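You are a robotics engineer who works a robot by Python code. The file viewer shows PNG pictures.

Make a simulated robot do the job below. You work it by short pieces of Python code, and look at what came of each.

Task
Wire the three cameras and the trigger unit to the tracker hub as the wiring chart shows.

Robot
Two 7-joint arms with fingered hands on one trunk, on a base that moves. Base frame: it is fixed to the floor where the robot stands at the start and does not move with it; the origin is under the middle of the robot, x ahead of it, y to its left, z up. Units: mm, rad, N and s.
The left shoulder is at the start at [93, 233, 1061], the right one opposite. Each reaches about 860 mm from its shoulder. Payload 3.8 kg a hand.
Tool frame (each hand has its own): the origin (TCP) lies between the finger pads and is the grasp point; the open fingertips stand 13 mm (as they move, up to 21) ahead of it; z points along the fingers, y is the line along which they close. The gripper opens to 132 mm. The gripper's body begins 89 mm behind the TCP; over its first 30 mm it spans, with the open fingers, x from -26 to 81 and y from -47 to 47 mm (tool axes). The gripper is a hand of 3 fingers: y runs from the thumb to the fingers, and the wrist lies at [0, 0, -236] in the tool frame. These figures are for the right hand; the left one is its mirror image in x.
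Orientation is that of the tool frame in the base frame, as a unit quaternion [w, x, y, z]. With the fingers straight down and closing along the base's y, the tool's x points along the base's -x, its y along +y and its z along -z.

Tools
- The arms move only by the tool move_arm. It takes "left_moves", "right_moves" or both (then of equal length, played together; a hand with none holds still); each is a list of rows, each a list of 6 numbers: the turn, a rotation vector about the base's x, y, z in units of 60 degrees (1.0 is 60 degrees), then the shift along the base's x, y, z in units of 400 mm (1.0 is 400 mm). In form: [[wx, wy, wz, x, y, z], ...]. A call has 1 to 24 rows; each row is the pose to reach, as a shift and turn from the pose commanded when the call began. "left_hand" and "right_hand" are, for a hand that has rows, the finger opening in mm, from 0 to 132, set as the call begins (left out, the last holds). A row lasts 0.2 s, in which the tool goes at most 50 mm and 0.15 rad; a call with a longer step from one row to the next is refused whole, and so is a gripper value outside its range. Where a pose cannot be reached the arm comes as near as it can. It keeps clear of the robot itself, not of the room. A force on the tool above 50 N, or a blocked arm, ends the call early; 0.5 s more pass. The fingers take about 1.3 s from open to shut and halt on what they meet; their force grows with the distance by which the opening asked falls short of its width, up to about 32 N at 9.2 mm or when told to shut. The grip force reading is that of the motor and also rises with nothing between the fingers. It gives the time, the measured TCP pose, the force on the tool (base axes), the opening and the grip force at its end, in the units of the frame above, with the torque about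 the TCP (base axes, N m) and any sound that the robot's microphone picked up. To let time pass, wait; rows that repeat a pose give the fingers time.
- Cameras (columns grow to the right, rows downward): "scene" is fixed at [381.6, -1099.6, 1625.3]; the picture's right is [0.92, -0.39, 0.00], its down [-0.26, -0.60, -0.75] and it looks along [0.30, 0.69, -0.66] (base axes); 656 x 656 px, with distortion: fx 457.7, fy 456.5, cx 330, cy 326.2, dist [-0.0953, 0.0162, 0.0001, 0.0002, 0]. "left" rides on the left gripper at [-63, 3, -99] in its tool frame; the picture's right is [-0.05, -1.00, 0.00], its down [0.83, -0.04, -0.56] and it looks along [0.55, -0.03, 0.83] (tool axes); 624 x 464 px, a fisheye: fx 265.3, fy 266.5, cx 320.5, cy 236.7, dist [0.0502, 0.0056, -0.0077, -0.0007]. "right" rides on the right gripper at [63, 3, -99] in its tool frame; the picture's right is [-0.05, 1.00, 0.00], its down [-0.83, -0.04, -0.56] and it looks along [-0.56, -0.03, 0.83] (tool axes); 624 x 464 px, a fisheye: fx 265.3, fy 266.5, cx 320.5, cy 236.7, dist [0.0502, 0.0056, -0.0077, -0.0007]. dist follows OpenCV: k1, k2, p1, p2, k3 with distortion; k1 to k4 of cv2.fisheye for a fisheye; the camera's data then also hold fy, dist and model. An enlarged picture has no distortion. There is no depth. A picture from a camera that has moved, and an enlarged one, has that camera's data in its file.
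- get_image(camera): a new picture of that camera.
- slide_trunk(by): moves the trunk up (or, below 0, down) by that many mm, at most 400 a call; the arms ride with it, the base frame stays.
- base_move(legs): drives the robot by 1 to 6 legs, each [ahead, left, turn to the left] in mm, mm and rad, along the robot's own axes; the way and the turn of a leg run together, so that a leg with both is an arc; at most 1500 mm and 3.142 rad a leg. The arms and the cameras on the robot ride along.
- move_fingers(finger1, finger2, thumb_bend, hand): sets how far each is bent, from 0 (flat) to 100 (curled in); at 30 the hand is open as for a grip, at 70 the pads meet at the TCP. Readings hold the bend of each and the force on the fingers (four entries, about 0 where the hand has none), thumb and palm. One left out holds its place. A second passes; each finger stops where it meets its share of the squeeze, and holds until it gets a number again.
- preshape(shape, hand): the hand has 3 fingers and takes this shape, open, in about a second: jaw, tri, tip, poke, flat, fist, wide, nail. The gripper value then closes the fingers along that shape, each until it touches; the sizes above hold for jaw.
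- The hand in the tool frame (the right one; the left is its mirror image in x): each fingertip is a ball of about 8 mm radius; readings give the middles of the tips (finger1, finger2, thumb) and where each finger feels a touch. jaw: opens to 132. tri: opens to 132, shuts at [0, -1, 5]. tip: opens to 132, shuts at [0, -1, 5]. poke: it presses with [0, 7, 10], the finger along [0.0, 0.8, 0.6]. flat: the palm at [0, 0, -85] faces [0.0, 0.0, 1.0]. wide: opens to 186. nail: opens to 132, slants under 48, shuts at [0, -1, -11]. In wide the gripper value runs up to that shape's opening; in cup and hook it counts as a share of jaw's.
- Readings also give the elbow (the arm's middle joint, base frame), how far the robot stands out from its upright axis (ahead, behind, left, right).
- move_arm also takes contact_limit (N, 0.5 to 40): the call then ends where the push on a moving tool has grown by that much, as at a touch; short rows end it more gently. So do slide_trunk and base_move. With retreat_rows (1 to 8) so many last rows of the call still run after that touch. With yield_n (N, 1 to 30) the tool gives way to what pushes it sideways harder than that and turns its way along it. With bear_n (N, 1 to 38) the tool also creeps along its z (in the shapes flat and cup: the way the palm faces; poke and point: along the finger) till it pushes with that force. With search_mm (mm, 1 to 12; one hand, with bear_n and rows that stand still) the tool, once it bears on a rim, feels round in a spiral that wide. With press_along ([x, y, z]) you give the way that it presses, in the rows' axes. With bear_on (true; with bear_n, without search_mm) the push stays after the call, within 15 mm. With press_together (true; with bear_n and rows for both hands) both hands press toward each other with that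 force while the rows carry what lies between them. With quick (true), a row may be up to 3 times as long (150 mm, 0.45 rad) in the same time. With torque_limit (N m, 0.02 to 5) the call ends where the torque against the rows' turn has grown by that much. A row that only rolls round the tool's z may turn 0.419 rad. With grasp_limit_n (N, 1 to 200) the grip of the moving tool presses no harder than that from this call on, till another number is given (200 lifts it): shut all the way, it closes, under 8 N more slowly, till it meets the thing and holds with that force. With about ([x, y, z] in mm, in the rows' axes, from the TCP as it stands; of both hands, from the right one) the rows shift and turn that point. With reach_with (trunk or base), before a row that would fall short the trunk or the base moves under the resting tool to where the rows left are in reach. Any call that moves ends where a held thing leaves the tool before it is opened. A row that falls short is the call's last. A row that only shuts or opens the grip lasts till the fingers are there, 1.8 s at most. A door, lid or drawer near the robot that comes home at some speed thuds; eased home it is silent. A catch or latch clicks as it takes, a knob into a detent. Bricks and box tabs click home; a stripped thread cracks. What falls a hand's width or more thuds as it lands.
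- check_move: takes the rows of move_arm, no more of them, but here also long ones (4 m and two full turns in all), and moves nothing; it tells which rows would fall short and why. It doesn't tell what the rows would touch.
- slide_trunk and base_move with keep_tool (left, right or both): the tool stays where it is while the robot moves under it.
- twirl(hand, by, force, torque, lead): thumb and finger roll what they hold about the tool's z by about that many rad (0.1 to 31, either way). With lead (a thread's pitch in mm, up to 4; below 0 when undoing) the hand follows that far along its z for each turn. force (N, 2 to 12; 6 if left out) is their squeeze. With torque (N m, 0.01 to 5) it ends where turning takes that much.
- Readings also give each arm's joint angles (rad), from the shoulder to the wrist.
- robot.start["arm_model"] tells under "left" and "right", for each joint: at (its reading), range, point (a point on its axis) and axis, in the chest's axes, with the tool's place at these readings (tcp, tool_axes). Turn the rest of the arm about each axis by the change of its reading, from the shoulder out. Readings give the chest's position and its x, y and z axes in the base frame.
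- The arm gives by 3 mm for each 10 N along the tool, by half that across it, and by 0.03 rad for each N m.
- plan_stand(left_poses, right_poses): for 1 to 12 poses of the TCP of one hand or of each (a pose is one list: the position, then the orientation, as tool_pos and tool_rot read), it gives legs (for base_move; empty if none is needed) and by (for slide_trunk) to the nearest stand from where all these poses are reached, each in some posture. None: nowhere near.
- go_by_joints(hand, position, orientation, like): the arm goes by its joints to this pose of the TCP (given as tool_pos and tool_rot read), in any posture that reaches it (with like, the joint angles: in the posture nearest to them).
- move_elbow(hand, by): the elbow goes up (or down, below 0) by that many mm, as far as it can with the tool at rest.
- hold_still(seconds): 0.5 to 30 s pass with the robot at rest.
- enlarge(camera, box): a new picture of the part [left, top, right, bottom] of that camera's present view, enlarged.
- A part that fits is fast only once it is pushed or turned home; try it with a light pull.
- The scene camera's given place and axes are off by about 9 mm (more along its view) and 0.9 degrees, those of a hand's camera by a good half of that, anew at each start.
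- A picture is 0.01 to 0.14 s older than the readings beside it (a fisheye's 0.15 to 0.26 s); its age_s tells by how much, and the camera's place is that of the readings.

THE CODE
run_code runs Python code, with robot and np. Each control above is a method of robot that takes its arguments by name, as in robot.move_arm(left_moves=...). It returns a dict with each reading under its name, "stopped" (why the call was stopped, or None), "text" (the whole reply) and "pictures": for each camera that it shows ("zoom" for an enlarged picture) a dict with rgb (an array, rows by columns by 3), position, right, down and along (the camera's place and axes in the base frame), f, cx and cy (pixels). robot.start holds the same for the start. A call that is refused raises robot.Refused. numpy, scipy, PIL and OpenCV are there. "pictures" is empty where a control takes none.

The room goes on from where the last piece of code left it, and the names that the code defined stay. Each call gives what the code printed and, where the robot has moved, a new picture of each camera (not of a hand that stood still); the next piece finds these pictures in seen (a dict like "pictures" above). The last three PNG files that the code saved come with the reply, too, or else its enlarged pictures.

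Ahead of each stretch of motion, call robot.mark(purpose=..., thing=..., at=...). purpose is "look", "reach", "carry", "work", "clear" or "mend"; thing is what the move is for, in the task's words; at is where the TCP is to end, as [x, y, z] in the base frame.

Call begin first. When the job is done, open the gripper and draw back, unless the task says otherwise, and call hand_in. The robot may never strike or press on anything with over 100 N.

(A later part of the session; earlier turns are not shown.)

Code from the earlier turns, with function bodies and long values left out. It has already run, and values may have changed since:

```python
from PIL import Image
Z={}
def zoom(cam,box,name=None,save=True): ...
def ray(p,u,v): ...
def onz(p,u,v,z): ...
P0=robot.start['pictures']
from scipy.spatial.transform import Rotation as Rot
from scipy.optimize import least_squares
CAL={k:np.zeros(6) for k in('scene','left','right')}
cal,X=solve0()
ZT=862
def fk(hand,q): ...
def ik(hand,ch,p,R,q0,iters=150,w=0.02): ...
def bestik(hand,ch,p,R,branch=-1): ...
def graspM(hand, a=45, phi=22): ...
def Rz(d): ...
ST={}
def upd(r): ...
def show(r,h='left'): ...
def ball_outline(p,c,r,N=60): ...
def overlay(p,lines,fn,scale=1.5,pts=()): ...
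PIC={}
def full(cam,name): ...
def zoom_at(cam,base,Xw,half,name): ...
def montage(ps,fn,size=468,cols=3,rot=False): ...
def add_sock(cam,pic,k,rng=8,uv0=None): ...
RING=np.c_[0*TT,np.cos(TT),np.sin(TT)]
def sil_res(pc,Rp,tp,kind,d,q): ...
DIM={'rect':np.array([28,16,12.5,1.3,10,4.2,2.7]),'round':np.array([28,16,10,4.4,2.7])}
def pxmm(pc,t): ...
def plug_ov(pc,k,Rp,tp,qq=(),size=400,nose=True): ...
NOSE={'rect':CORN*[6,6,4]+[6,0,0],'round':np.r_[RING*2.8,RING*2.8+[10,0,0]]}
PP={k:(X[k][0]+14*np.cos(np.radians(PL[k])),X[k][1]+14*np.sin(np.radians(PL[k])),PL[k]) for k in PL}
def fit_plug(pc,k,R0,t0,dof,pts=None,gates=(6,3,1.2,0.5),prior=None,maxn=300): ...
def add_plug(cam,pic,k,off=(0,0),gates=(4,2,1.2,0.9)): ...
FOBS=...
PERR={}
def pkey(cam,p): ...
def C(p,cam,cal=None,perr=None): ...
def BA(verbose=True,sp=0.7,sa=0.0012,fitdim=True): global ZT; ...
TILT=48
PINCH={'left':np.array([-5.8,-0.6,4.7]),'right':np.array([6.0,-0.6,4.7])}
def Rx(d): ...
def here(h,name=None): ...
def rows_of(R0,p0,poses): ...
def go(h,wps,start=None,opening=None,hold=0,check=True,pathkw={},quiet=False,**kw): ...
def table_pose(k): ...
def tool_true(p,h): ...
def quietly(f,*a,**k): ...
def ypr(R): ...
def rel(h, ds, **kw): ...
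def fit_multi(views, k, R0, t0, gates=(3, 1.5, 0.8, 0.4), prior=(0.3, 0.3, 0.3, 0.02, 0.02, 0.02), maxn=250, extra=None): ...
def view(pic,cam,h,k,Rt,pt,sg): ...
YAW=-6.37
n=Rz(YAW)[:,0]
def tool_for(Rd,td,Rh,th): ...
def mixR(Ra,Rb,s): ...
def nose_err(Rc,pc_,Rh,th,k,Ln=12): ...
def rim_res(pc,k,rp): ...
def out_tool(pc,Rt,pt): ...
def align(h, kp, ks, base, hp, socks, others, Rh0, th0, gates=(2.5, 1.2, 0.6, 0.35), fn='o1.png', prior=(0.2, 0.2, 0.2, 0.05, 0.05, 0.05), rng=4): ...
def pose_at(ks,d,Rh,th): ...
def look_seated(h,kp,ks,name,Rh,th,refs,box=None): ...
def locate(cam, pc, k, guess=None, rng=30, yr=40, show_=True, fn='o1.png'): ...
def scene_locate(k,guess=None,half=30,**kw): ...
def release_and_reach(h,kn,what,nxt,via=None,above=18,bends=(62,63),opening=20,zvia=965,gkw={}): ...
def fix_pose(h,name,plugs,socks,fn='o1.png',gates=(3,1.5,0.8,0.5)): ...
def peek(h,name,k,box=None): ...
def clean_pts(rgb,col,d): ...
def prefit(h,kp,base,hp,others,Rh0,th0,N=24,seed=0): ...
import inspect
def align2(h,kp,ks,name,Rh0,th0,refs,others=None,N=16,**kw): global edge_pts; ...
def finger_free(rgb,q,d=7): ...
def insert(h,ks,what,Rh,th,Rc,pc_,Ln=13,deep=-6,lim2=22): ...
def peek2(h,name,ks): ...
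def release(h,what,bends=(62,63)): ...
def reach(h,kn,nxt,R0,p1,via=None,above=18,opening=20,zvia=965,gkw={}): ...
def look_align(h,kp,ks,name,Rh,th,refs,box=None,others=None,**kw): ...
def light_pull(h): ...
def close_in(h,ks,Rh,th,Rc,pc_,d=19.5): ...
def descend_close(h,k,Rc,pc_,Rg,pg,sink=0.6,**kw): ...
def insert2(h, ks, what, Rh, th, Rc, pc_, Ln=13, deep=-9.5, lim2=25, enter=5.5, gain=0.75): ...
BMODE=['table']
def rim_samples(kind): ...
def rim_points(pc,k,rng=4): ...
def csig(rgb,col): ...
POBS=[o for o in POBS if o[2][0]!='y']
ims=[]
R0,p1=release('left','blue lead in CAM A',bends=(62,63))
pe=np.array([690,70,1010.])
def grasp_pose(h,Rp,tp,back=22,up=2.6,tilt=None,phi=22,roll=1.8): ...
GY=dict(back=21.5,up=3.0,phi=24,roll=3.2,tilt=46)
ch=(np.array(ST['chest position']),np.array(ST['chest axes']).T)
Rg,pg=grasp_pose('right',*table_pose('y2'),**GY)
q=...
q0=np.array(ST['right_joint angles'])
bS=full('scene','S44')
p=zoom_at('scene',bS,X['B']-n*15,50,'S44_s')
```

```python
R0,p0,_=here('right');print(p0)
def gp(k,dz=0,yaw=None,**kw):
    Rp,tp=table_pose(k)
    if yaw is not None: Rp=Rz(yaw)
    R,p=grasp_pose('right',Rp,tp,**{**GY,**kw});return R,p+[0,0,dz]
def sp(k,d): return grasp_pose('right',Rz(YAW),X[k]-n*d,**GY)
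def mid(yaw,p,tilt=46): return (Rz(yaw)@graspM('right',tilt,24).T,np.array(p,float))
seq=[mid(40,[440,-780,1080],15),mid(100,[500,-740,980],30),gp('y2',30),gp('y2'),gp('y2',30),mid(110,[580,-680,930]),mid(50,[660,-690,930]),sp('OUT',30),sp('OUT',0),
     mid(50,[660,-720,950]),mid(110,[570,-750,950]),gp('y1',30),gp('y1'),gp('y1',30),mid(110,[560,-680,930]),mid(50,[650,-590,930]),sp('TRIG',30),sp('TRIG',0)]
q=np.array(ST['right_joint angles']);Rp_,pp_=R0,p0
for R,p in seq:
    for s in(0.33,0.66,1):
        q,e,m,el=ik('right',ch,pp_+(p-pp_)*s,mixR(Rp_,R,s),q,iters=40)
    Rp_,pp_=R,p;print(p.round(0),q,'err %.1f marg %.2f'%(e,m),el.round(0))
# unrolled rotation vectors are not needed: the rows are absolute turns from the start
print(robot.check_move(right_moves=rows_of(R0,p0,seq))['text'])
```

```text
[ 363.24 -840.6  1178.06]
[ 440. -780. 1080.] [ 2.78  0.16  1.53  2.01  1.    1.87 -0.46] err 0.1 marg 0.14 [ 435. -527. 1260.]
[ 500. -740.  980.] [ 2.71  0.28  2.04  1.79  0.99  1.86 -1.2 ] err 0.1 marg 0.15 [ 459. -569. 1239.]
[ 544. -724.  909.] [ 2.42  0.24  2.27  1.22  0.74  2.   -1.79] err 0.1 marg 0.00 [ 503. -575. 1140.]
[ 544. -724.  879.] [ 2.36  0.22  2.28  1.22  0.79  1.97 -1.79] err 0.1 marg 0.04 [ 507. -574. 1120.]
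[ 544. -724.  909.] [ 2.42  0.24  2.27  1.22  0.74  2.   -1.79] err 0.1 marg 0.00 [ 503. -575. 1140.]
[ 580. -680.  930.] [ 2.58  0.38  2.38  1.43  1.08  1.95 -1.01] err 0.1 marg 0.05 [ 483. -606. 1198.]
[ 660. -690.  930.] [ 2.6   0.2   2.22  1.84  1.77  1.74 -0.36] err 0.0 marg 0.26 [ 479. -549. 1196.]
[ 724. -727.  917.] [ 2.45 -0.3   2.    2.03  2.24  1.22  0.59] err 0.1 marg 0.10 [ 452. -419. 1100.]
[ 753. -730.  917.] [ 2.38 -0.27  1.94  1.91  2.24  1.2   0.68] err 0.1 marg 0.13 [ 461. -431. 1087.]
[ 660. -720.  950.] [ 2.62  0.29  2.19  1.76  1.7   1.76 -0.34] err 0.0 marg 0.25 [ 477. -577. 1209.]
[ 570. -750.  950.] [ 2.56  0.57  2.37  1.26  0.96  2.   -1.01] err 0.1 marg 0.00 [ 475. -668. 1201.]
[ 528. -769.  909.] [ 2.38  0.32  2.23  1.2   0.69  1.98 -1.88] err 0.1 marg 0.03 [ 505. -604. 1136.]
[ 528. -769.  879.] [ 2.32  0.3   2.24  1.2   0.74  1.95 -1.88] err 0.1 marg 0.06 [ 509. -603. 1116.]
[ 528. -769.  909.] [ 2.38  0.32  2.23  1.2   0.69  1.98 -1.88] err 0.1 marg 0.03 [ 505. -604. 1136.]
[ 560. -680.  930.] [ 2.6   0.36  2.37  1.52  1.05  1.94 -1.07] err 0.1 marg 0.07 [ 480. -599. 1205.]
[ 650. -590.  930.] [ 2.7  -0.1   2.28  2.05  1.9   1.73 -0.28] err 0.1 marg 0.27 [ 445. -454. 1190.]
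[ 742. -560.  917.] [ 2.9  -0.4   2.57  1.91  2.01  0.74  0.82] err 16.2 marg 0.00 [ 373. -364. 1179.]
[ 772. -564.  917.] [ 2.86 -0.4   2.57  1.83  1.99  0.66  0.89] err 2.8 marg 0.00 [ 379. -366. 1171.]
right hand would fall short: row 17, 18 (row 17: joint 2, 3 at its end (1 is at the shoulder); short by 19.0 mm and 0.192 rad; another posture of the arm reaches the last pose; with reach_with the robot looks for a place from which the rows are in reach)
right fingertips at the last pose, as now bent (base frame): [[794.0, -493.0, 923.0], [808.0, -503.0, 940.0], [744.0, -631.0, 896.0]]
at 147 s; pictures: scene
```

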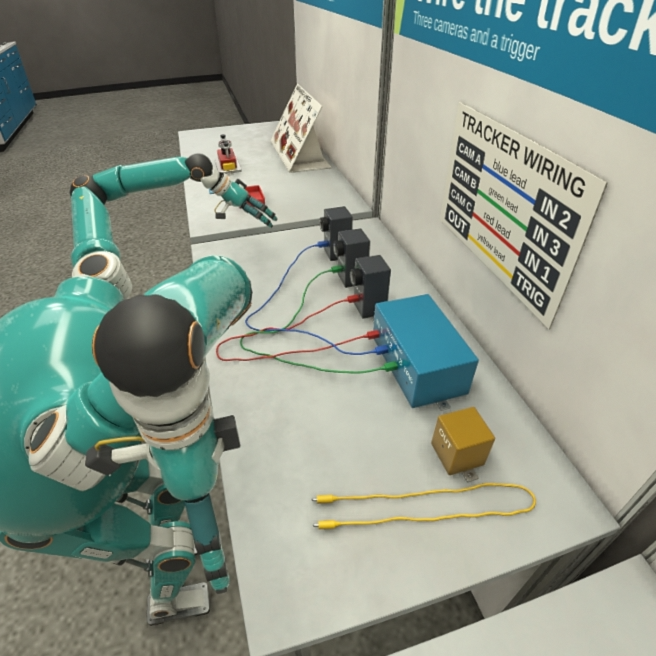

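```python
bx0,by0,h0=ST['robot x, y, heading']
CHL=Rz(-np.degrees(h0))@(ch[0]-[bx0,by0,0]);CAL_=Rz(-np.degrees(h0))@ch[1]
def chest2(bx,by,hd): return Rz(hd)@CHL+[bx,by,0],Rz(hd)@CAL_
tg=[('y2',gp('y2',20),[2.42,0.24,2.27,1.22,0.74,1.9,-1.79]),('y1',gp('y1',20),[2.38,0.32,2.23,1.2,0.69,1.9,-1.88]),('OUT',sp('OUT',30),[2.45,-0.2,2,2,2.2,1.2,0.6]),('TRIG',sp('TRIG',30),[2.5,-0.3,2.1,2,2.2,1.1,0.7]),('TRIG0',sp('TRIG',-8),[2.5,-0.3,2.1,2,2.2,1.1,0.7])]
out=[]
for bx in(126,170,215):
  for by in(-363,-290,-220,-150):
    for hd_ in(-35,-20,-6.3,10):
        c2=chest2(bx,by,hd_);rr=[ik('right',c2,p,R,np.array(q0_),iters=30) for _,(R,p),q0_ in tg]
        out.append((min(r_[2]-r_[1]*0.05 for r_ in rr),bx,by,hd_,[round(float(r_[2]-r_[1]*0.05),2) for r_ in rr]))
out.sort(key=lambda a:-a[0])
for o in out[:14]: print(o)
```

```text
(np.float64(0.1473486270769485), 170, -220, 10, [0.22, 0.2, 0.44, 0.15, 0.29])
(np.float64(0.12325161664225147), 215, -150, 10, [0.25, 0.19, 0.53, 0.12, 0.25])
(np.float64(0.10077033935983287), 126, -290, 10, [0.16, 0.17, 0.4, 0.1, 0.15])
(np.float64(0.07317645343150354), 170, -290, 10, [0.27, 0.28, 0.26, 0.07, 0.11])
(np.float64(0.05002465190557191), 126, -220, 10, [0.09, 0.05, 0.57, 0.3, 0.35])
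(np.float64(0.02148122971424926), 215, -220, -6.3, [0.16, 0.16, 0.43, 0.02, 0.04])
(np.float64(0.014006466577025877), 170, -220, -6.3, [0.03, 0.01, 0.51, 0.03, 0.06])
(np.float64(0.006443621009316386), 215, -150, -6.3, [0.07, 0.01, 0.54, 0.21, 0.22])
(np.float64(-0.004919486944117214), 170, -150, 10, [0.1, -0.0, 0.58, 0.26, 0.4])
(np.float64(-0.0051877367781348865), 215, -220, 10, [0.34, 0.34, 0.33, -0.01, 0.13])
(np.float64(-0.011990965948057354), 126, -290, -6.3, [-0.01, -0.01, 0.29, -0.01, -0.01])
(np.float64(-0.013255758606710126), 126, -363, 10, [0.18, 0.21, 0.27, -0.01, 0.0])
(np.float64(-0.015405550964348987), 170, -290, -6.3, [0.09, 0.1, 0.29, -0.02, -0.01])
(np.float64(-0.01551547193052105), 215, -220, -20, [-0.01, -0.01, 0.26, -0.02, -0.01])
at 147 s; pictures: none, as the robot has not moved
```

```python
out=[]
for bx in(126,160,190):
  for by in(-330,-280,-230):
    for hd_ in(10,18,26):
        c2=chest2(bx,by,hd_);rr=[ik('right',c2,p,R,np.array(q0_),iters=30) for _,(R,p),q0_ in tg]
        out.append((round(float(min(r_[2]-r_[1]*0.05 for r_ in rr)),2),bx,by,hd_,[round(float(r_[2]-r_[1]*0.05),2) for r_ in rr],rr))
out.sort(key=lambda a:-a[0])
for o in out[:10]: print(o[:5])
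for r_ in out[0][5]: print(r_[0],r_[3])
S0c=C(P0['scene'],'scene')
print('left table things',[onz(S0c,u,v,ZT+30).round(0) for u,v in[(220,188),(250,198),(228,170),(192,238),(300,168)]])
```

```text
(0.17, 160, -230, 10, [0.2, 0.19, 0.44, 0.17, 0.3])
(0.16, 126, -280, 18, [0.23, 0.23, 0.38, 0.16, 0.3])
(0.16, 126, -230, 26, [0.24, 0.2, 0.52, 0.16, 0.3])
(0.15, 126, -230, 18, [0.18, 0.15, 0.52, 0.21, 0.35])
(0.13, 126, -280, 10, [0.15, 0.16, 0.42, 0.13, 0.17])
(0.12, 126, -330, 18, [0.25, 0.27, 0.26, 0.12, 0.17])
(0.11, 160, -280, 10, [0.24, 0.25, 0.31, 0.11, 0.14])
(0.1, 160, -230, 18, [0.28, 0.26, 0.42, 0.1, 0.23])
(0.09, 126, -280, 26, [0.3, 0.29, 0.37, 0.09, 0.23])
(0.07, 126, -230, 10, [0.1, 0.07, 0.54, 0.29, 0.32])
[ 2.29  0.82  2.13  1.26  0.53  1.8  -2.11] [ 595.43 -518.68 1137.7 ]
[ 2.24  0.95  2.14  1.14  0.5   1.81 -2.14] [ 584.78 -559.84 1128.87]
[2.37 0.49 1.92 2.07 2.17 1.45 0.1 ] [ 598.39 -411.78 1152.18]
[ 2.35 -0.12  1.89  2.33  2.27  1.38  0.43] [ 535.18 -236.64 1096.97]
[ 2.3  -0.1   1.85  2.2   2.27  1.35  0.54] [ 544.26 -245.65 1083.76]
left table things [array([655., 612., 892.]), array([738., 475., 892.]), array([726., 780., 892.]), array([485., 263., 892.]), array([1010.,  675.,  892.])]
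at 147 s; pictures: none, as the robot has not moved
```

```python
robot.mark(purpose='reach',thing='yellow lead, first plug',at=[float(v) for v in gp('y2')[1]])
r=upd(robot.base_move(legs=[[16,92,0.372]]));print(r['stopped'])
r=upd(robot.preshape(shape='tip',hand='right'));show(r,'right');print(r['left_tool_pos'])
R0,p0,b=here('right','R45')
print(robot.check_move(right_moves=rows_of(R0,p0,[mid(60,[530,-680,1070],15),mid(120,[540,-720,980],32)]+seq[2:]))['text'])
```

```text
None
t 149.6 stopped None
  tool_pos [529.5, -627.2, 1178.2];  tool_rot [0.0, -0.135, 0.991, 0.0];  ft_force [0.0, 0.6, -0.1];  moment [-0.01, 0.02, -0.01];  grip_width 132.1;  finger_force 0.0;  bend [30.0, 30.0, 30.0];  finger forces [0.1, 0.0, 0.0, 0.0, 0.0, 0.0];  fingertips [[12.3, 74.5, 5.6], [-12.0, 73.8, 4.7], [-0.8, -75.1, 3.8]];  joint angles [2.726, 0.372, 1.171, 1.691, 0.787, 2.016, -0.279];  elbow [511.0, -368.6, 1268.4];
   ['robot x, y, heading: [133.4, -268.5, 0.267]', 'chest position: [177.0, -259.9, 1046.4]']
[493.9, 342.9, 1004.7]
every row is in reach
right fingertips at the last pose, as now bent (base frame): [[794.0, -493.0, 923.0], [809.0, -503.0, 940.0], [744.0, -631.0, 896.0]]
at 150 s; pictures: scene, right, left
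```

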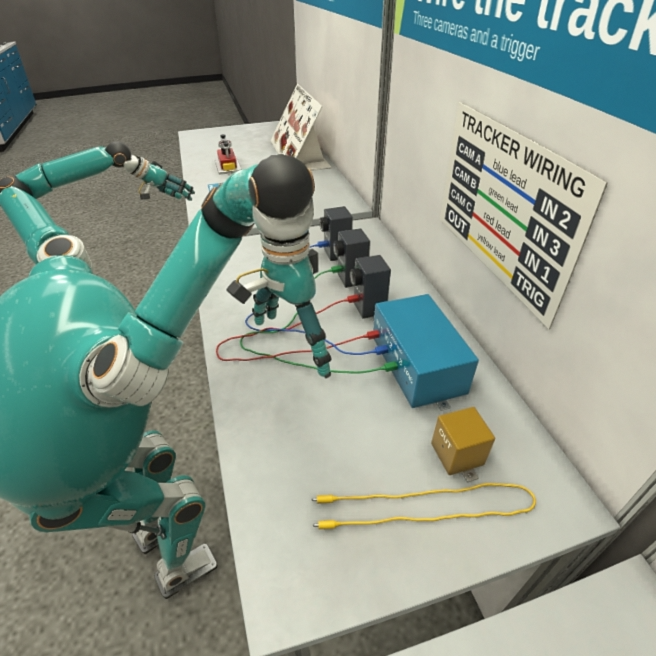

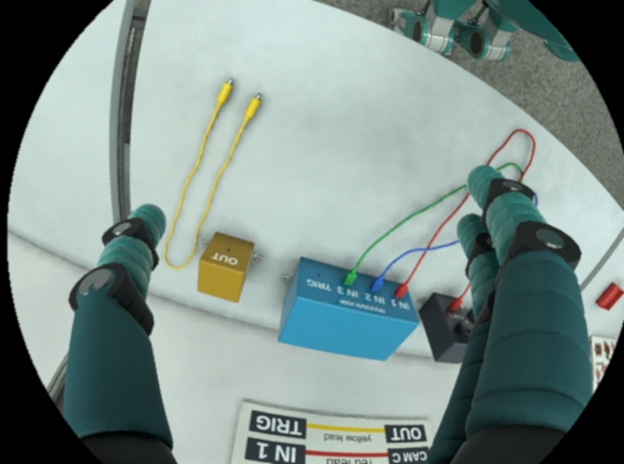

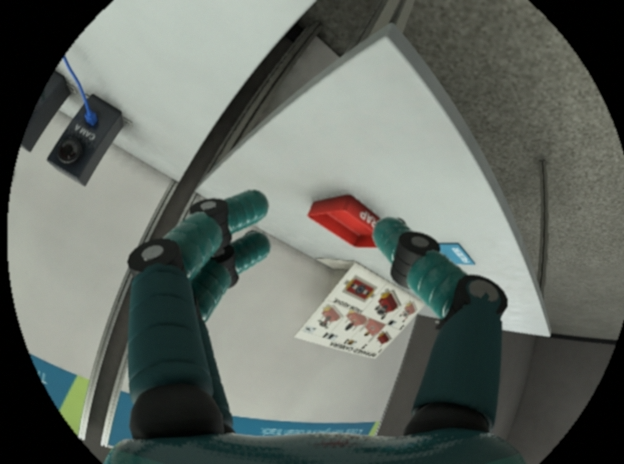

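```python
ims=[]
for k in('OUT','TRIG'): zoom_at('right',b,X[k],39,'R45_'+k);add_sock('right','R45_'+k,k,4)
zoom_at('right',b,(table_pose('y1')[1]+table_pose('y2')[1])/2+[12,-4,0],39,'R45_y')
for k in('y1','y2'): add_plug('right','R45_y',k,gates=(4,2.5,1.5,0.9))
quietly(BA,False,sp=1.0,fitdim=False);print(CAL['right'][:3],np.degrees(CAL['right'][3:]),ZT,PP['y2'])
Rg,pg=gp('y2')
r=go('right',[mid(62,[532,-672,1085],14),mid(125,[542,-715,985],34),(Rg,pg+[0,0,30])],start=(R0,p0),opening=16,hold=3,pathkw=dict(vmax=36,wmax=0.13))
montage(ims,'o1.png',240,4)
```

```text
R45_OUT OUT [314.09 308.27] [-3.63  1.84  1.1   1.07] 49.3
R45_TRIG TRIG [297.14 309.21] [-4.02  2.14  1.09  1.07] 43.9
R45_y y1 [ 508.42 -767.02  868.91] 160.7 494 0.19
R45_y y2 [ 524.25 -721.53  868.91] 160.6 477 0.21
[ 3.08  1.98 10.93] [ 0.34 -0.05 -0.35] 861.5841610139348 (np.float64(523.8225313981941), np.float64(-719.3394091572943), np.float64(160.78006498510194))
t 154.3 stopped None
  tool_pos [543.2, -726.0, 907.6];  tool_rot [-0.008, 0.859, -0.328, -0.393];  ft_force [-0.6, 0.7, -0.8];  moment [-0.01, -0.02, -0.02];  grip_width 15.4;  finger_force 0.1;  bend [65.0, 65.0, 65.0];  finger forces [0.0, 0.1, 0.0, 0.1, 0.0, 0.0];  fingertips [[11.8, 15.8, 4.7], [-11.6, 16.0, 5.7], [-0.5, -17.5, 3.6]];  joint angles [2.532, 0.979, 2.286, 1.325, 0.286, 1.707, -1.866];  elbow [568.7, -556.0, 1198.9];
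   ["right joints allow a turn about the tool's z of: [5.236, -1.396]", 'robot x, y, heading: [133.4, -268.5, 0.267]', 'chest position: [177.1, -259.9, 1046.2]']
at 154 s; pictures: scene, right, o1.png
```

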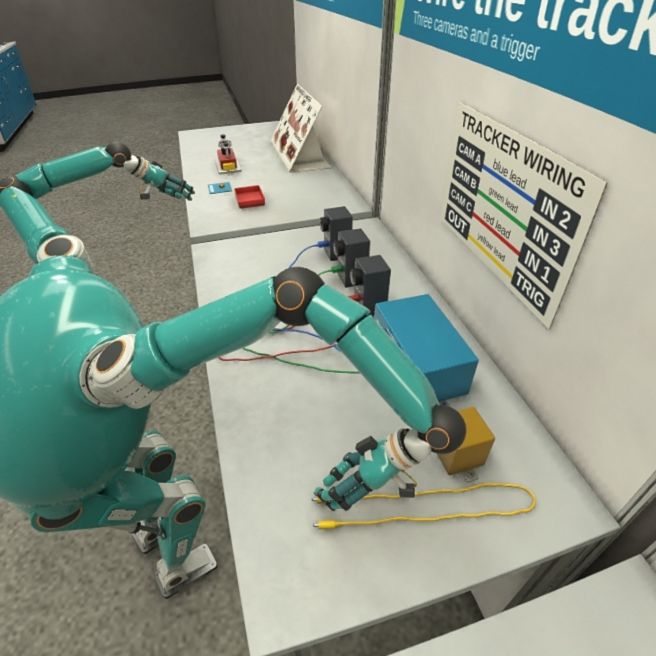

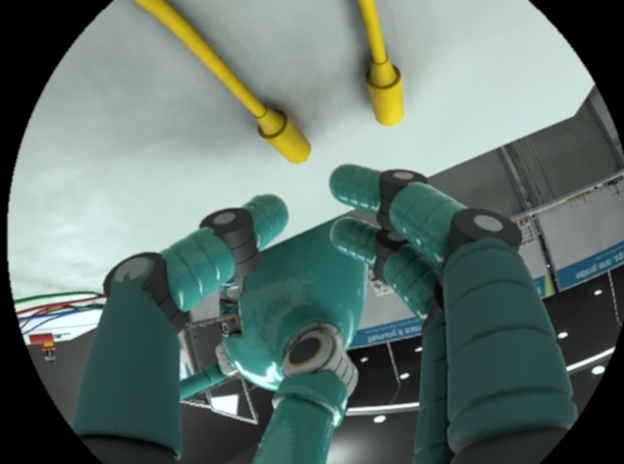

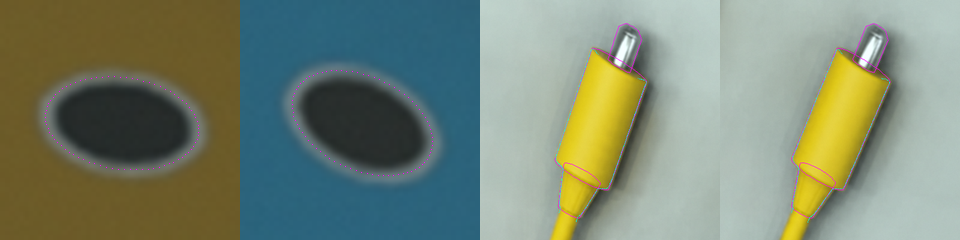

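```python
R1_,p1_,b=here('right','R46')
zoom('right',[315,145,395,225],'R46_f1');zoom('right',[315,198,395,278],'R46_f2');zoom('right',[220,175,300,255],'R46_th')
Image.fromarray(np.hstack([Z[k]['rgb'] for k in('R46_f1','R46_f2','R46_th')])).save('o2.png')
ims=[]
for k in('y2','y1'):
    Rp,tp=table_pose(k);zoom_at('right',b,tp-Rp[:,0]*18,45,'R46_'+k);add_plug('right','R46_'+k,k,gates=(6,4,2.5,1.5,0.9))
montage(ims,'o1.png',450)
p=zoom('scene',[300,455,370,525],'S46');pc=C(p,'scene')
overlay(pc,[ball_outline(pc,p1_+R1_@np.array(c),8) for c in ST['right_fingertips']],'o3.png',1.2)
```

```text
R46_y2 y2 [ 534.87 -723.43  868.38] 160.2 365 0.32
R46_y1 y1 [ 519.65 -766.92  868.38] 160.7 394 0.33
at 154 s; pictures: o2.png, o1.png, o3.png
```

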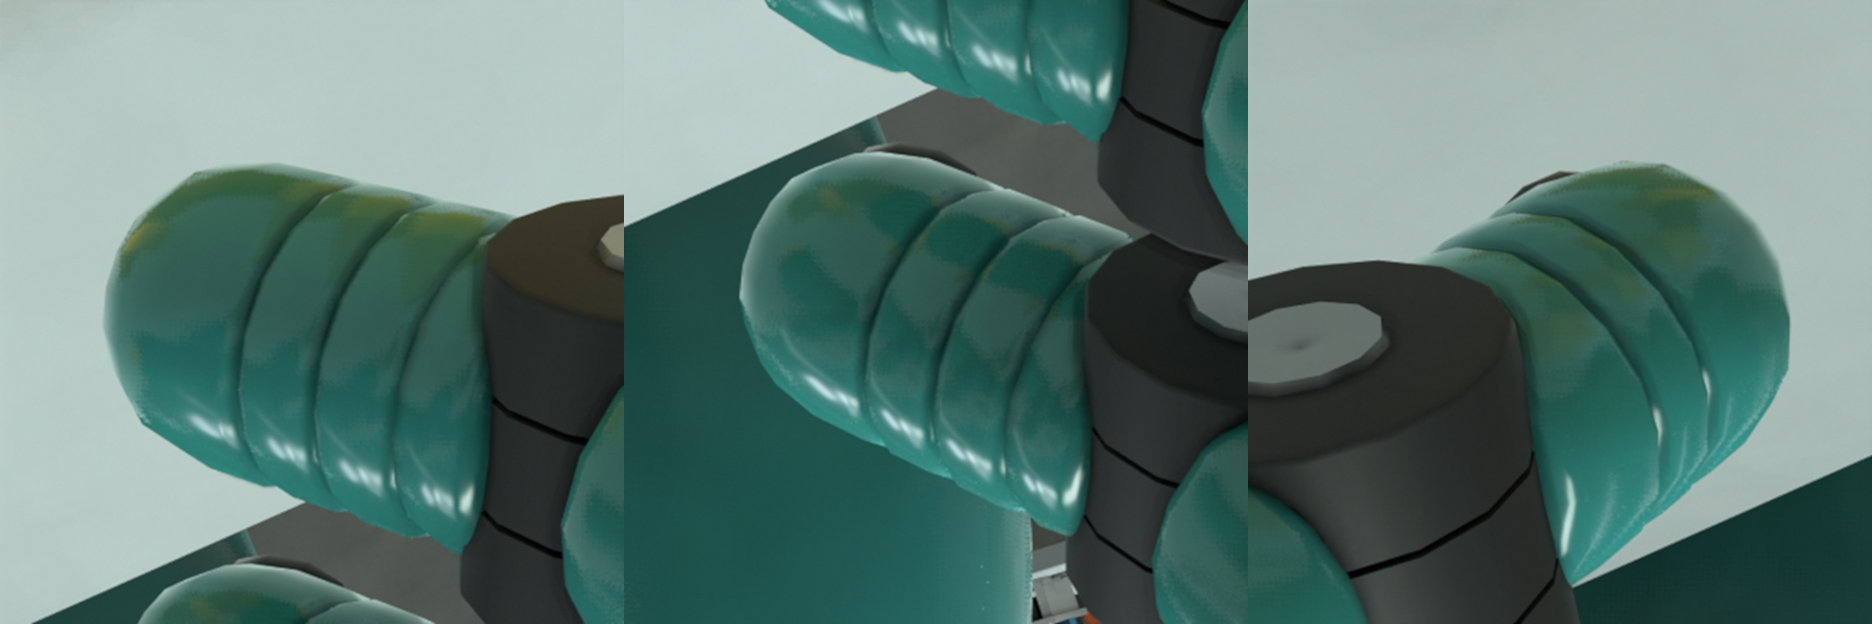

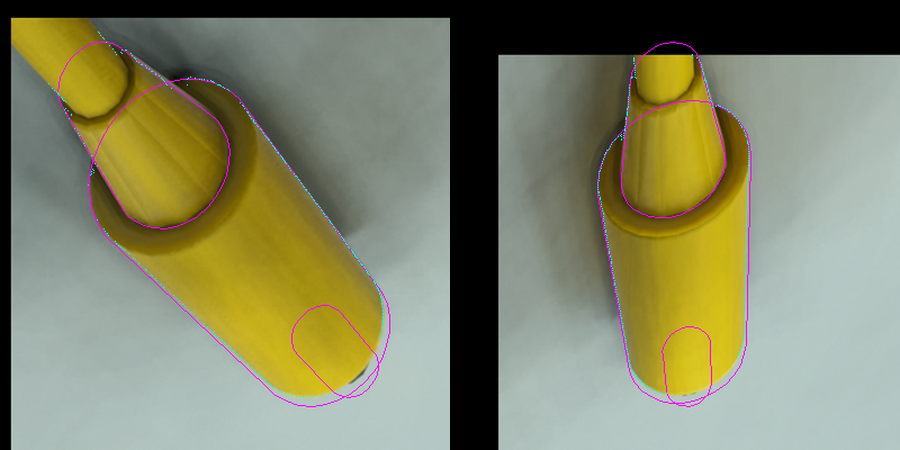

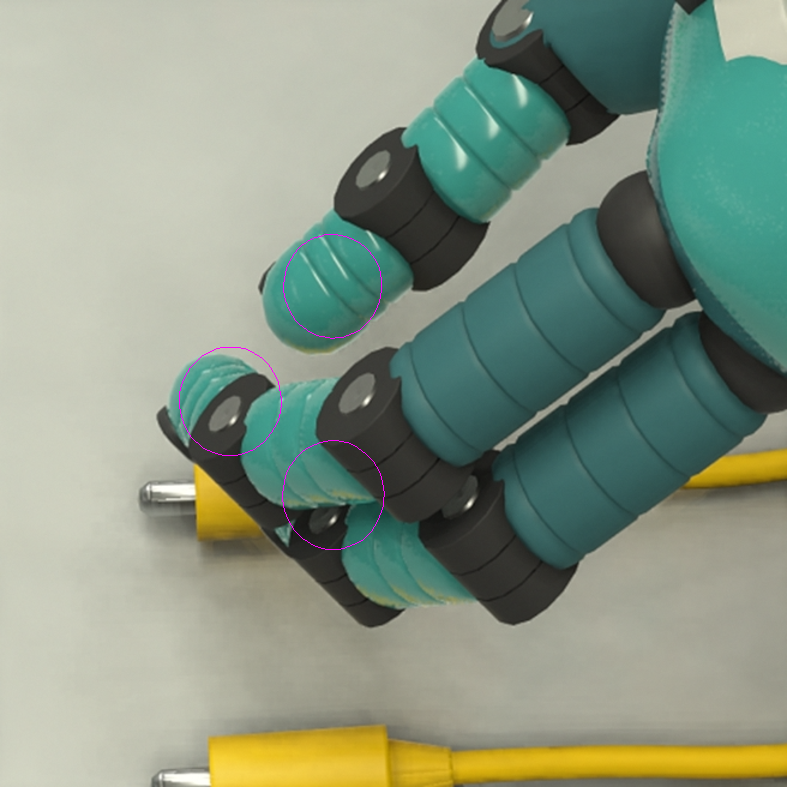

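```python
FOBS+=[('right','R46_f1',[12,16.0,4.7],[(270,164),(230,166),(195,172),(160,203),(130,235),(110,280),(104,320),(115,370),(143,422)]),
('right','R46_f2',[-12,16.0,4.9],[(241,152),(201,162),(166,180),(138,218),(121,260),(116,298),(128,340),(154,380)]),
('right','R46_th',[0,-17.3,3.7],[(352,167),(387,161),(422,166),(467,186),(502,222),(527,265),(541,320),(537,372)])]
BA(True,sp=1.6,sa=0.002,fitdim=False);print()
Rc,pc_=tool_true(PIC['R46'],'right');print(pc_-p1_)
pc=C(Z['S46'],'scene');overlay(pc,[ball_outline(pc,pc_+Rc@np.array(c),8) for c in ST['right_fingertips']],'o3.png',1.2)
montage([plug_ov(C(Z['R46_'+k],'right'),k,*table_pose(k),[],450) for k in('y2','y1')],'o1.png',450)
```

```text
rms 0.33 ZT 861.46 +- 0.75 ball 8.16 {'rect': array([27.79, 15.78, 13.79,  1.87, 10.3 ,  4.6 ,  2.7 ]), 'round': array([27.9 , 13.59, 10.3 ,  4.61,  2.7 ])}
scene [ 4.96 -5.26 -7.5 ] [0.14 0.21 0.02] sd [2.04 1.46 1.42] [0.07 0.12 0.11]
left [ 0.18 -1.13 -4.72] [ 0.47  0.21 -0.06] sd [0.45 0.44 0.94] [0.08 0.11 0.07]
right [ 4.01  5.09 13.16] [ 0.35  0.   -0.42] sd [0.45 0.48 0.96] [0.1  0.11 0.11]
A [863.71  34.52 906.26] [1.53 1.49 0.81]
B [ 847.28 -109.67  906.41] [1.25 1.02 0.79]
C [ 831.   -253.87  906.29] [1.03 0.91 0.77]
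IN1 [ 814.48 -400.73  906.26] [0.82 0.86 0.76]
IN2 [ 808.26 -455.52  906.28] [0.77 0.85 0.75]
IN3 [ 802.04 -510.32  906.31] [0.75 0.85 0.75]
TRIG [ 795.82 -565.1   906.33] [0.75 0.86 0.76]
OUT [ 777.08 -731.95  906.33] [0.82 0.91 0.77]
g1 [ 551.96 -575.45  -85.43]
g2 [ 599.85 -571.46  -85.56]
r1 [ 657.43 -588.43  -85.77]
r2 [ 706.32 -584.14  -81.5 ]
y1 [ 510.64 -764.43  160.84]
y2 [ 526.36 -718.99  160.88]
('left', np.float64(531.2), np.float64(-1.6), np.float64(1016.5)) [ 2.15  0.06 -0.27] [-0.24  0.12 -0.16]
('left', np.float64(650.1), np.float64(-423.7), np.float64(1016.1)) [0.27 1.03 1.39] [ 0.1   0.16 -0.03]
('left', np.float64(658.6), np.float64(-455.3), np.float64(926.5)) [ 2.13  1.77 -1.51] [ 0.2 -0.2  0.1]
('left', np.float64(660.3), np.float64(-244.7), np.float64(943.7)) [-0.03 -0.39  0.04] [-0.    0.    0.06]
('left', np.float64(672.3), np.float64(-252.3), np.float64(945.2)) [0.08 0.02 0.54] [-0.01  0.01  0.01]
('right', np.float64(227.7), np.float64(-444.2), np.float64(1277.4)) [-0.34 -1.39  0.29] [ 0.03 -0.03  0.03]
('right', np.float64(300.3), np.float64(-828.5), np.float64(1276.8)) [-2.53 -0.25  0.01] [ 0.   -0.08 -0.05]
('right', np.float64(470.6), np.float64(-640.5), np.float64(1277.3)) [ 0.58 -0.95  0.41] [ 0.05  0.07 -0.04]
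('right', np.float64(638.8), np.float64(-790.8), np.float64(934.6)) [1.47 0.72 2.69] [ 0.01  0.01 -0.  ]
s_cams C [0.   0.11] | s_cams B [-0.06 -0.07] | s_cams A [-0.    0.02] | r_cams C [0.09 0.06] | r_cams B [-0.08  0.14] | s_hub IN1 [-0.03 -0.08] | s_hub IN2 [-0.02 -0.01] | s_hub IN3 [-0.02 -0.01] | s_hub TRIG [0.04 0.06] | r_hub IN1 [-0.06  0.05] | r_hub IN2 [-0.15  0.03] | r_hub IN3 [-0.05  0.02] | r_hub TRIG [0.03 0.03] | s_out OUT [ 0.09 -0.03] | r_out OUT [0.01 0.11] | L1_B B [ 0.01 -0.1 ] | L1_hub IN2 [-0.05 -0.01] | L1_hub IN3 [0.   0.05] | L1_hub TRIG [0.09 0.12] | L2_TRIG TRIG [-0.04 -0.04] | L2_IN3 IN3 [-0.03 -0.04] | L2_IN2 IN2 [0.02 0.04] | L2_OUT OUT [0.09 0.04] | R2_OUT OUT [ 0.06 -0.  ] | L3_IN3 IN3 [0.05 0.01] | L3_OUT OUT [-0.13 -0.11] | L6_IN1 IN1 [ 0.02 -0.03] | L6_IN2 IN2 [-0.    0.01] | L6_IN3 IN3 [-0.03  0.03] | L6_A A [-0.01  0.02] | L6_f C [-0.01  0.  ] | L7_IN1 IN1 [-0.02 -0.01] | L7_IN2 IN2 [0.07 0.06] | L7_IN3 IN3 [-0.01 -0.03] | R45_OUT OUT [ 0.03 -0.03] | R45_TRIG TRIG [0.01 0.01] | L2_r2 r2 0.07 | s_plugs r2 0.05 | r_plugs r2 0.08 | L2_r1 r1 0.05 | s_plugs r1 0.04 | r_plugs r1 0.06 | L2_g2 g2 0.11 | s_plugs g2 0.03 | r_plugs g2 0.09 | L2_g1 g1 0.1 | s_plugs g1 0.04 | r_plugs g1 0.06 | L3_r2 r2 0.05 | L3_r1 r1 0.06 | y0_y1 y1 0.05 | r_yplugs y1 0.02 | R2_y y1 0.07 | L2_y y1 0.08 | y0_y2 y2 0.05 | r_yplugs y2 0.05 | R2_y y2 0.12 | L2_y y2 0.08 | R45_y y1 0.02 | R45_y y2 0.06 | R46_y2 y2 0.21 | R46_y1 y1 0.22 | L2_f1 [ 0.92 -0.44 -0.32] [-0.3 -0.1 -0.  -0.   0.   0.3  0.2 -0.  -0.3] | L2_f2 [-0.06 -0.68  0.15] [-0.1 -0.1 -0.   0.1  0.3  0.1  0.  -0.3] | L2_th [-0.29  0.23  0.11] [ 0.2  0.1  0.  -0.  -0.  -0.1 -0.   0.1  0.2] | R46_f1 [-0.21 -0.19 -0.02] [-0.2 -0.1  0.2 -0.1  0.1  0.1  0.1 -0.1 -0.1] | R46_f2 [ 0.15 -0.15  0.14] [-0.2 -0.1  0.2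  0.   0.   0.1 -0.1 -0.2] | R46_th [ 0.64 -0.01  0.18] [ 0.2  0.2  0.2  0.  -0.2 -0.3  0.   0.4] | 
[-3.05  0.62  0.53]
at 154 s; pictures: o3.png, o1.png
```

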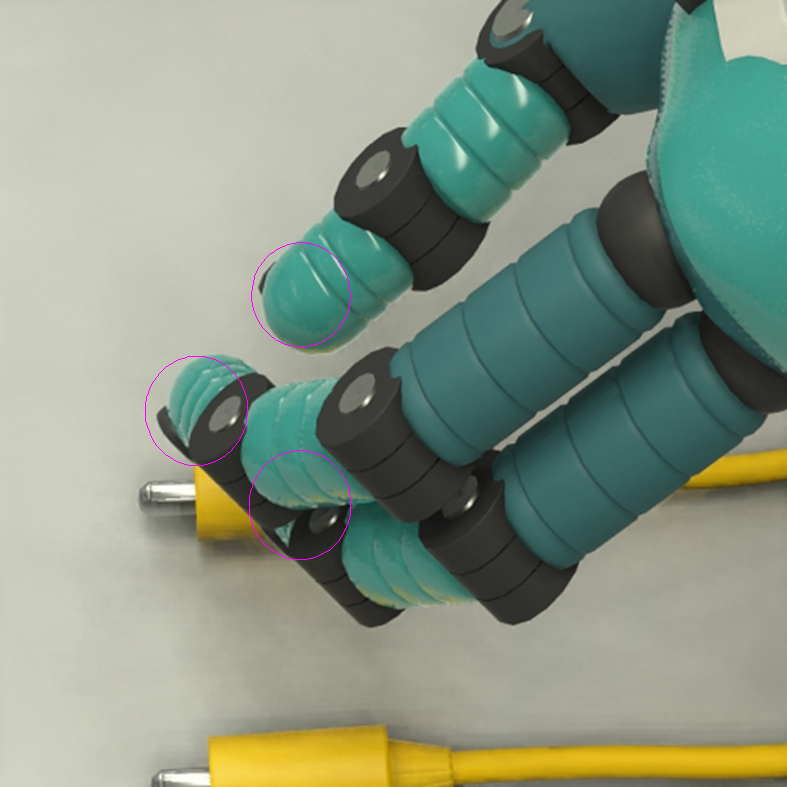

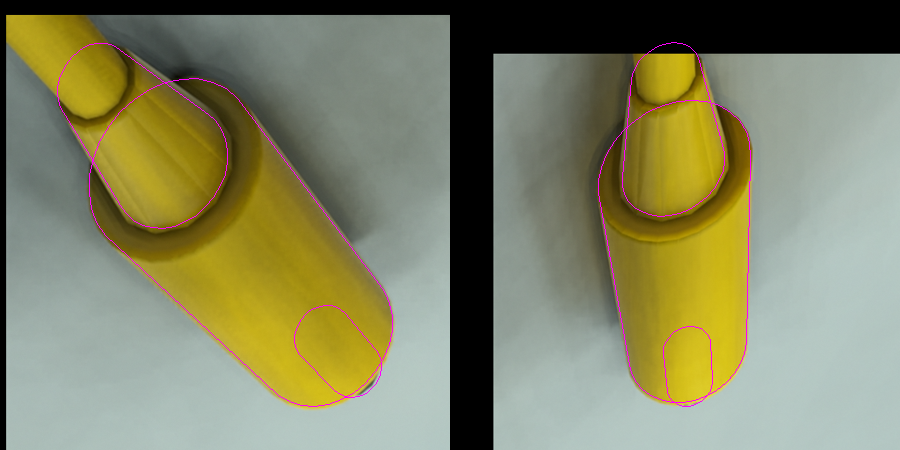

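```python
POBS=[o for o in POBS if not o[1].startswith('R46')];ims=[]
for k in('y2','y1'):
    pc=C(Z['R46_'+k],'right');Rp,tp=table_pose(k)
    Rf,tf,qq,e=fit_plug(pc,k,Rp,tp,[0,1,2],gates=(1.5,1,0.6),prior=[0.05,0.01,0.01]);print(k,Rp.T@(tf-tp),e);POBS.append(('right','R46_'+k,k,qq));ims.append(plug_ov(pc,k,Rf,tf,qq,450))
BA(False,sp=1.6,sa=0.002,fitdim=False)
Rc,pc_=tool_true(PIC['R46'],'right');print(pc_-p1_)
pc=C(Z['S46'],'scene');overlay(pc,[ball_outline(pc,pc_+Rc@np.array(c),8) for c in([12,16,4.7],[-12,16,4.9],[0.3,-17.3,3.7])],'o3.png',1.2)
montage(ims,'o1.png',450)
```

```text
y2 [-1.65  0.5   1.23] 0.137654134027268
y1 [-1.05 -0.25  0.85] 0.123097581630764
rms 0.33 ZT 861.46 +- 0.75 ball 8.16 {'rect': array([27.79, 15.78, 13.78,  1.88, 10.3 ,  4.6 ,  2.7 ]), 'round': array([27.9 , 13.58, 10.31,  4.61,  2.71])}
scene [ 4.96 -5.21 -7.42] [0.14 0.21 0.02] sd [2.04 1.46 1.42] [0.07 0.12 0.1 ]
left [ 0.18 -1.13 -4.69] [ 0.47  0.21 -0.06] sd [0.45 0.44 0.93] [0.08 0.11 0.07]
right [ 3.99  5.1  13.24] [ 0.37  0.01 -0.42] sd [0.45 0.48 0.96] [0.1  0.11 0.11]
A [863.76  34.48 906.25] [1.53 1.49 0.81]
B [ 847.31 -109.71  906.4 ] [1.25 1.02 0.79]
C [ 831.02 -253.91  906.28] [1.03 0.91 0.77]
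IN1 [ 814.5  -400.76  906.25] [0.82 0.85 0.76]
IN2 [ 808.27 -455.55  906.27] [0.77 0.85 0.75]
IN3 [ 802.05 -510.35  906.29] [0.75 0.85 0.75]
TRIG [ 795.83 -565.13  906.32] [0.75 0.86 0.76]
OUT [ 777.08 -731.95  906.32] [0.82 0.9  0.77]
g1 [ 551.99 -575.45  -85.43]
g2 [ 599.87 -571.47  -85.57]
r1 [ 657.44 -588.44  -85.77]
r2 [ 706.33 -584.14  -81.5 ]
y1 [ 510.64 -764.43  160.85]
y2 [ 526.39 -718.96  160.82]
[-3.21  0.66  0.32]
at 154 s; pictures: o3.png, o1.png
```

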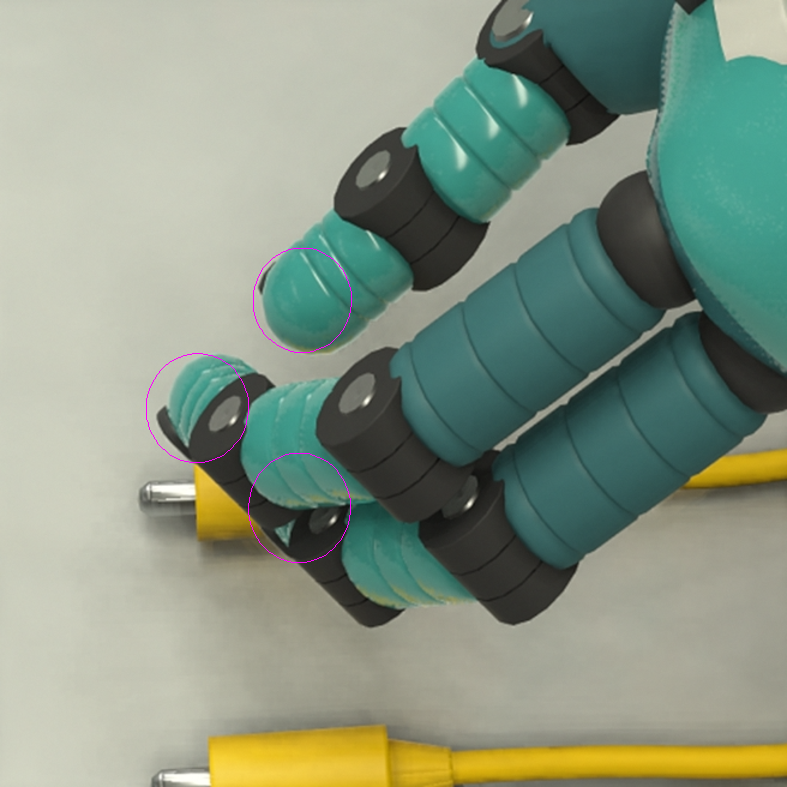

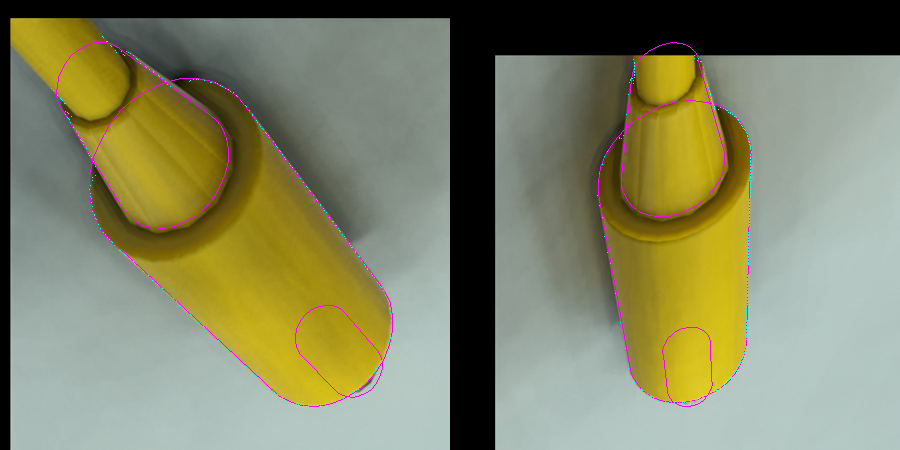

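```python
src=inspect.getsource(BA) if False else None
def refine_right():
    # small joint fit: right camera mount and this pose's error, from plugs, fingertips (hand camera) and fingertips (scene camera)
    key=pkey('right',PIC['R46']);c0=CAL['right'].copy();e0=PERR[key].copy();sc=C(Z['S46'],'scene')
    so=[([0.3,-17.3,3.7],np.array([(262,300),(268,320),(280,338),(300,350),(325,353)])/1.2),([-12,16,4.9],np.array([(170,402),(176,382),(190,365),(215,355)])/1.2)]
    def f_(x):
        CAL['right']=c0+np.r_[x[:3],0,0,0];PERR[key]=e0+np.r_[x[3:6],0,0,0];r=[];Rt,pt=tool_true(PIC['R46'],'right')
        for cam,pic,k,qq in POBS:
            if pic.startswith('R46'):
                pc=C(Z[pic],'right');Rp,tp=table_pose(k);d=DIM['round'].copy();d[1]+=x[6];r+=list(np.arcsinh(sil_res(pc,Rp,tp,'round',d,qq[::6])/pxmm(pc,tp)/0.25)*0.5)
        for cam,pic,c,pts in FOBS:
            if cam=='right':
                pc=C(Z[pic],'right')
                for u,v in pts:
                    o,dd=ray(pc,u,v);r.append((np.linalg.norm(np.cross(pt+Rt@np.array(c)-o,dd))-8.15-x[7])/0.5)
        for c,pts in so:
            for u,v in pts:
                o,dd=ray(sc,u,v);r.append((np.linalg.norm(np.cross(pt+Rt@np.array(c)-o,dd))-8.15-x[7])/0.4)
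        return np.r_[r,x[:3]/1.5,(e0[:3]+x[3:6])/2.5,x[6]/0.3,x[7]/0.3]
    s=least_squares(f_,np.zeros(8));f_(s.x);print(s.x,np.sqrt(np.mean(s.fun**2)));return s.x
x=refine_right();DIM['round'][1]+=x[6]
Rc,pc_=tool_true(PIC['R46'],'right');print(pc_-p1_,CAL['right'][:3])
pc=C(Z['S46'],'scene');overlay(pc,[ball_outline(pc,pc_+Rc@np.array(c),8) for c in([12,16,4.7],[-12,16,4.9],[0.3,-17.3,3.7])],'o3.png',1.0)
PINCH['right']=np.array([6.0,-0.7,4.2])
Rg,pg=gp('y2');print(pg-pc_,np.degrees(Rot.from_matrix(Rg@Rc.T).as_rotvec()))
Rp,tp=table_pose('y2');print([Rp.T@(pg+Rg@np.array(c)-tp) for c in([12,16,4.7],[-12,16,4.9],[0.3,-17.3,3.7])])
```

```text
[-0.06  0.12  2.36  0.08  0.06 -2.79  0.31 -0.  ] 0.612320745466728
[-1.01 -0.94  0.97] [ 3.93  5.22 15.6 ]
[  2.82   2.83 -30.44] [ 0.12 -0.11  0.02]
[array([-20.23,  17.7 ,   2.61]), array([-4.86,  8.83, 18.76]), array([-22.93, -17.5 ,   3.21])]
at 154 s; pictures: o3.png
```

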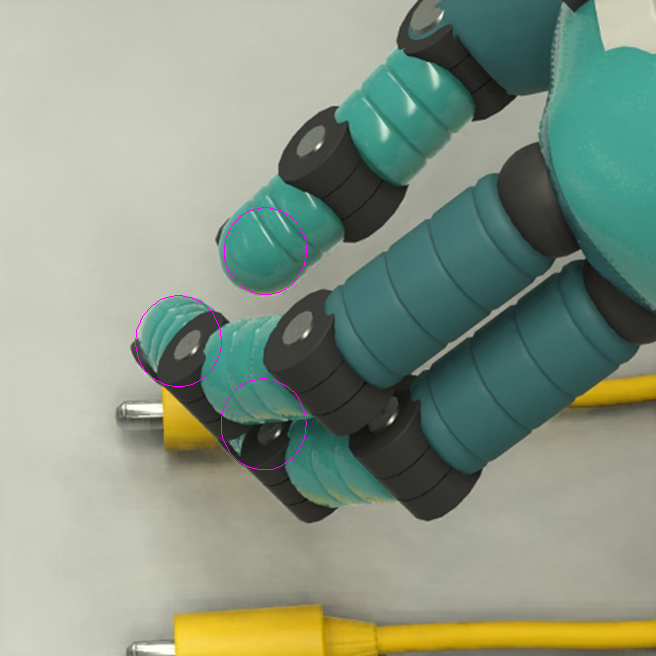

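```python
Rg,pg=gp('y2')
r=go('right',[(Rg,pg+[0,0,13])],start=(Rc,pc_),hold=2,pathkw=dict(vmax=9,ease=False),quiet=True)
Rc,pc_,(Rp,tp)=fix_pose('right','R47',['y2','y1'],[],gates=(4,2.5,1.5,0.8,0.5))
Rg,pg=grasp_pose('right',Rp,tp,**GY);print(Rp.T@(pg-pc_),np.degrees(Rot.from_matrix(Rg@Rc.T).as_rotvec()))
p=zoom('scene',[300,460,370,530],'S47');pc=C(p,'scene')
overlay(pc,[ball_outline(pc,pc_+Rc@np.array(c),8) for c in([12,16,4.7],[-12,16,4.9],[0.3,-17.3,3.7])],'o3.png',1.0)
```

```text
pose err [-1.5  -2.18  1.38] [-0.01  0.    0.  ] sd [0.49 0.37 0.24] plug err [ 0.11  0.17 -0.07  0.15  0.21 -0.02] [(165, 0.21), (152, 0.1)] []
[ -1.54   1.04 -13.12] [ 0.02 -0.26 -0.04]
at 155 s; pictures: scene, right, o1.png, o3.png
```

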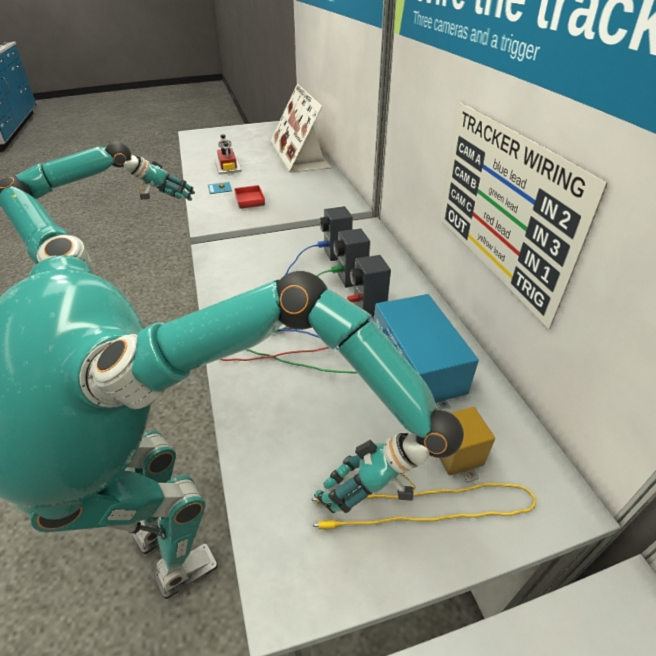

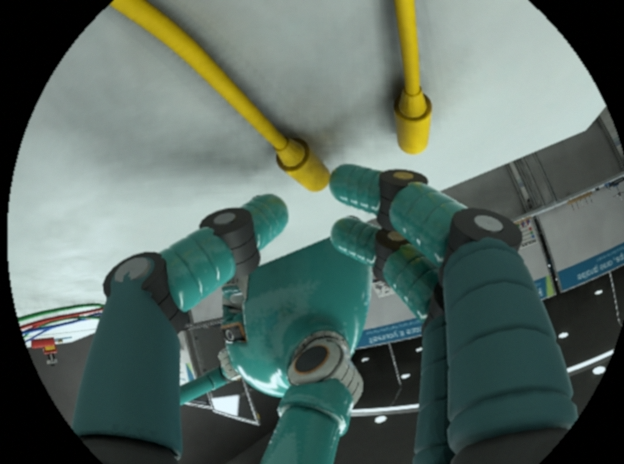

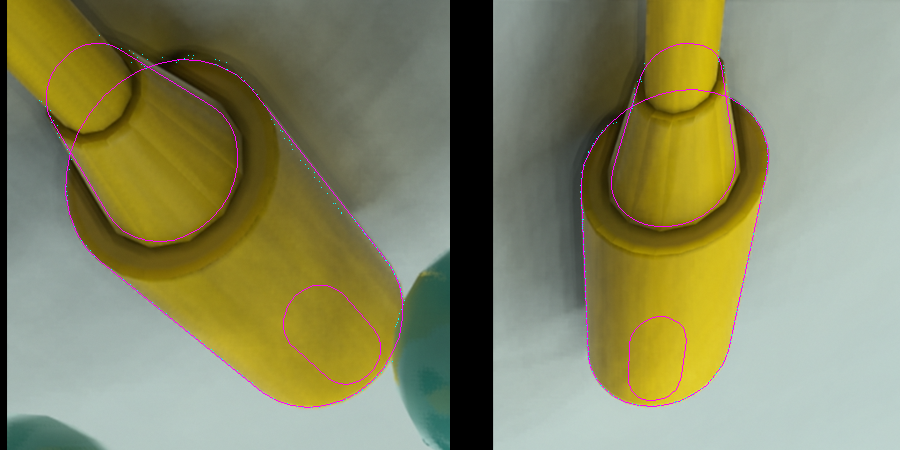

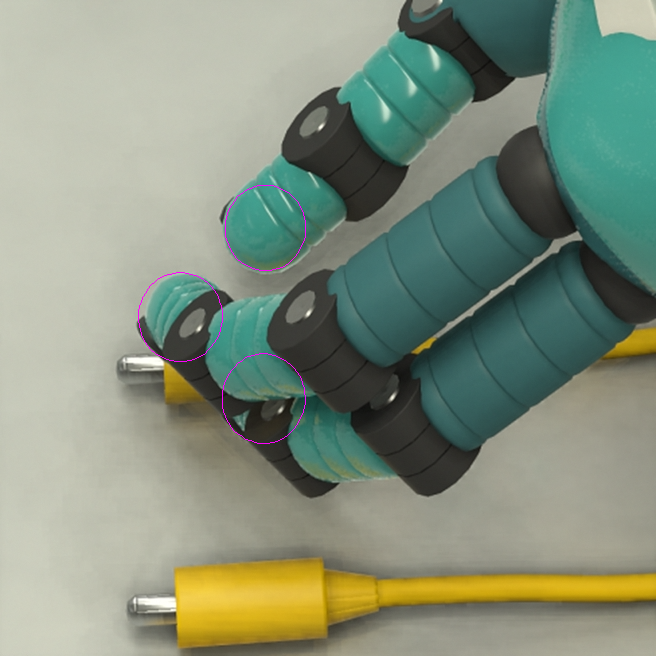

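```python
BOXR=[268,150,358,240]
r=descend_close('right','y2',Rc,pc_,Rg,pg,sink=0.9);print([l for l in r['text'].split('\n') if 'touch' in l])
R1_,p1_=peek('right','R48','y2')
```

```text
down None [-0.4, -0.1, -0.2] [0.0, 0.0, 0.0, 0.0, 0.1, 0.0]
t 157.7 stopped None
  tool_pos [545.5, -723.1, 879.2];  tool_rot [-0.012, 0.861, -0.328, -0.389];  ft_force [-0.1, 1.6, 4.0];  moment [-0.01, 0.01, -0.02];  grip_width 1.8;  finger_force 32.0;  bend [68.0, 74.0, 72.0];  finger forces [17.8, 0.1, 0.1, 0.1, 28.5, 0.1];  fingertips [[11.7, 12.2, 6.2], [-12.2, -1.3, 1.6], [0.6, -4.0, 1.4]];  joint angles [2.473, 0.986, 2.344, 1.326, 0.319, 1.658, -1.857];  elbow [571.1, -556.0, 1179.5];
   ["right joints allow a turn about the tool's z of: [5.236, -1.396]", 'robot x, y, heading: [133.4, -268.4, 0.267]', 'chest position: [176.8, -259.6, 1046.2]']
['right_touch: [[9.4, 7.0, 6.3], -, [1.5, -3.0, 6.1]]']
at 158 s; pictures: scene, right, o1.png
```

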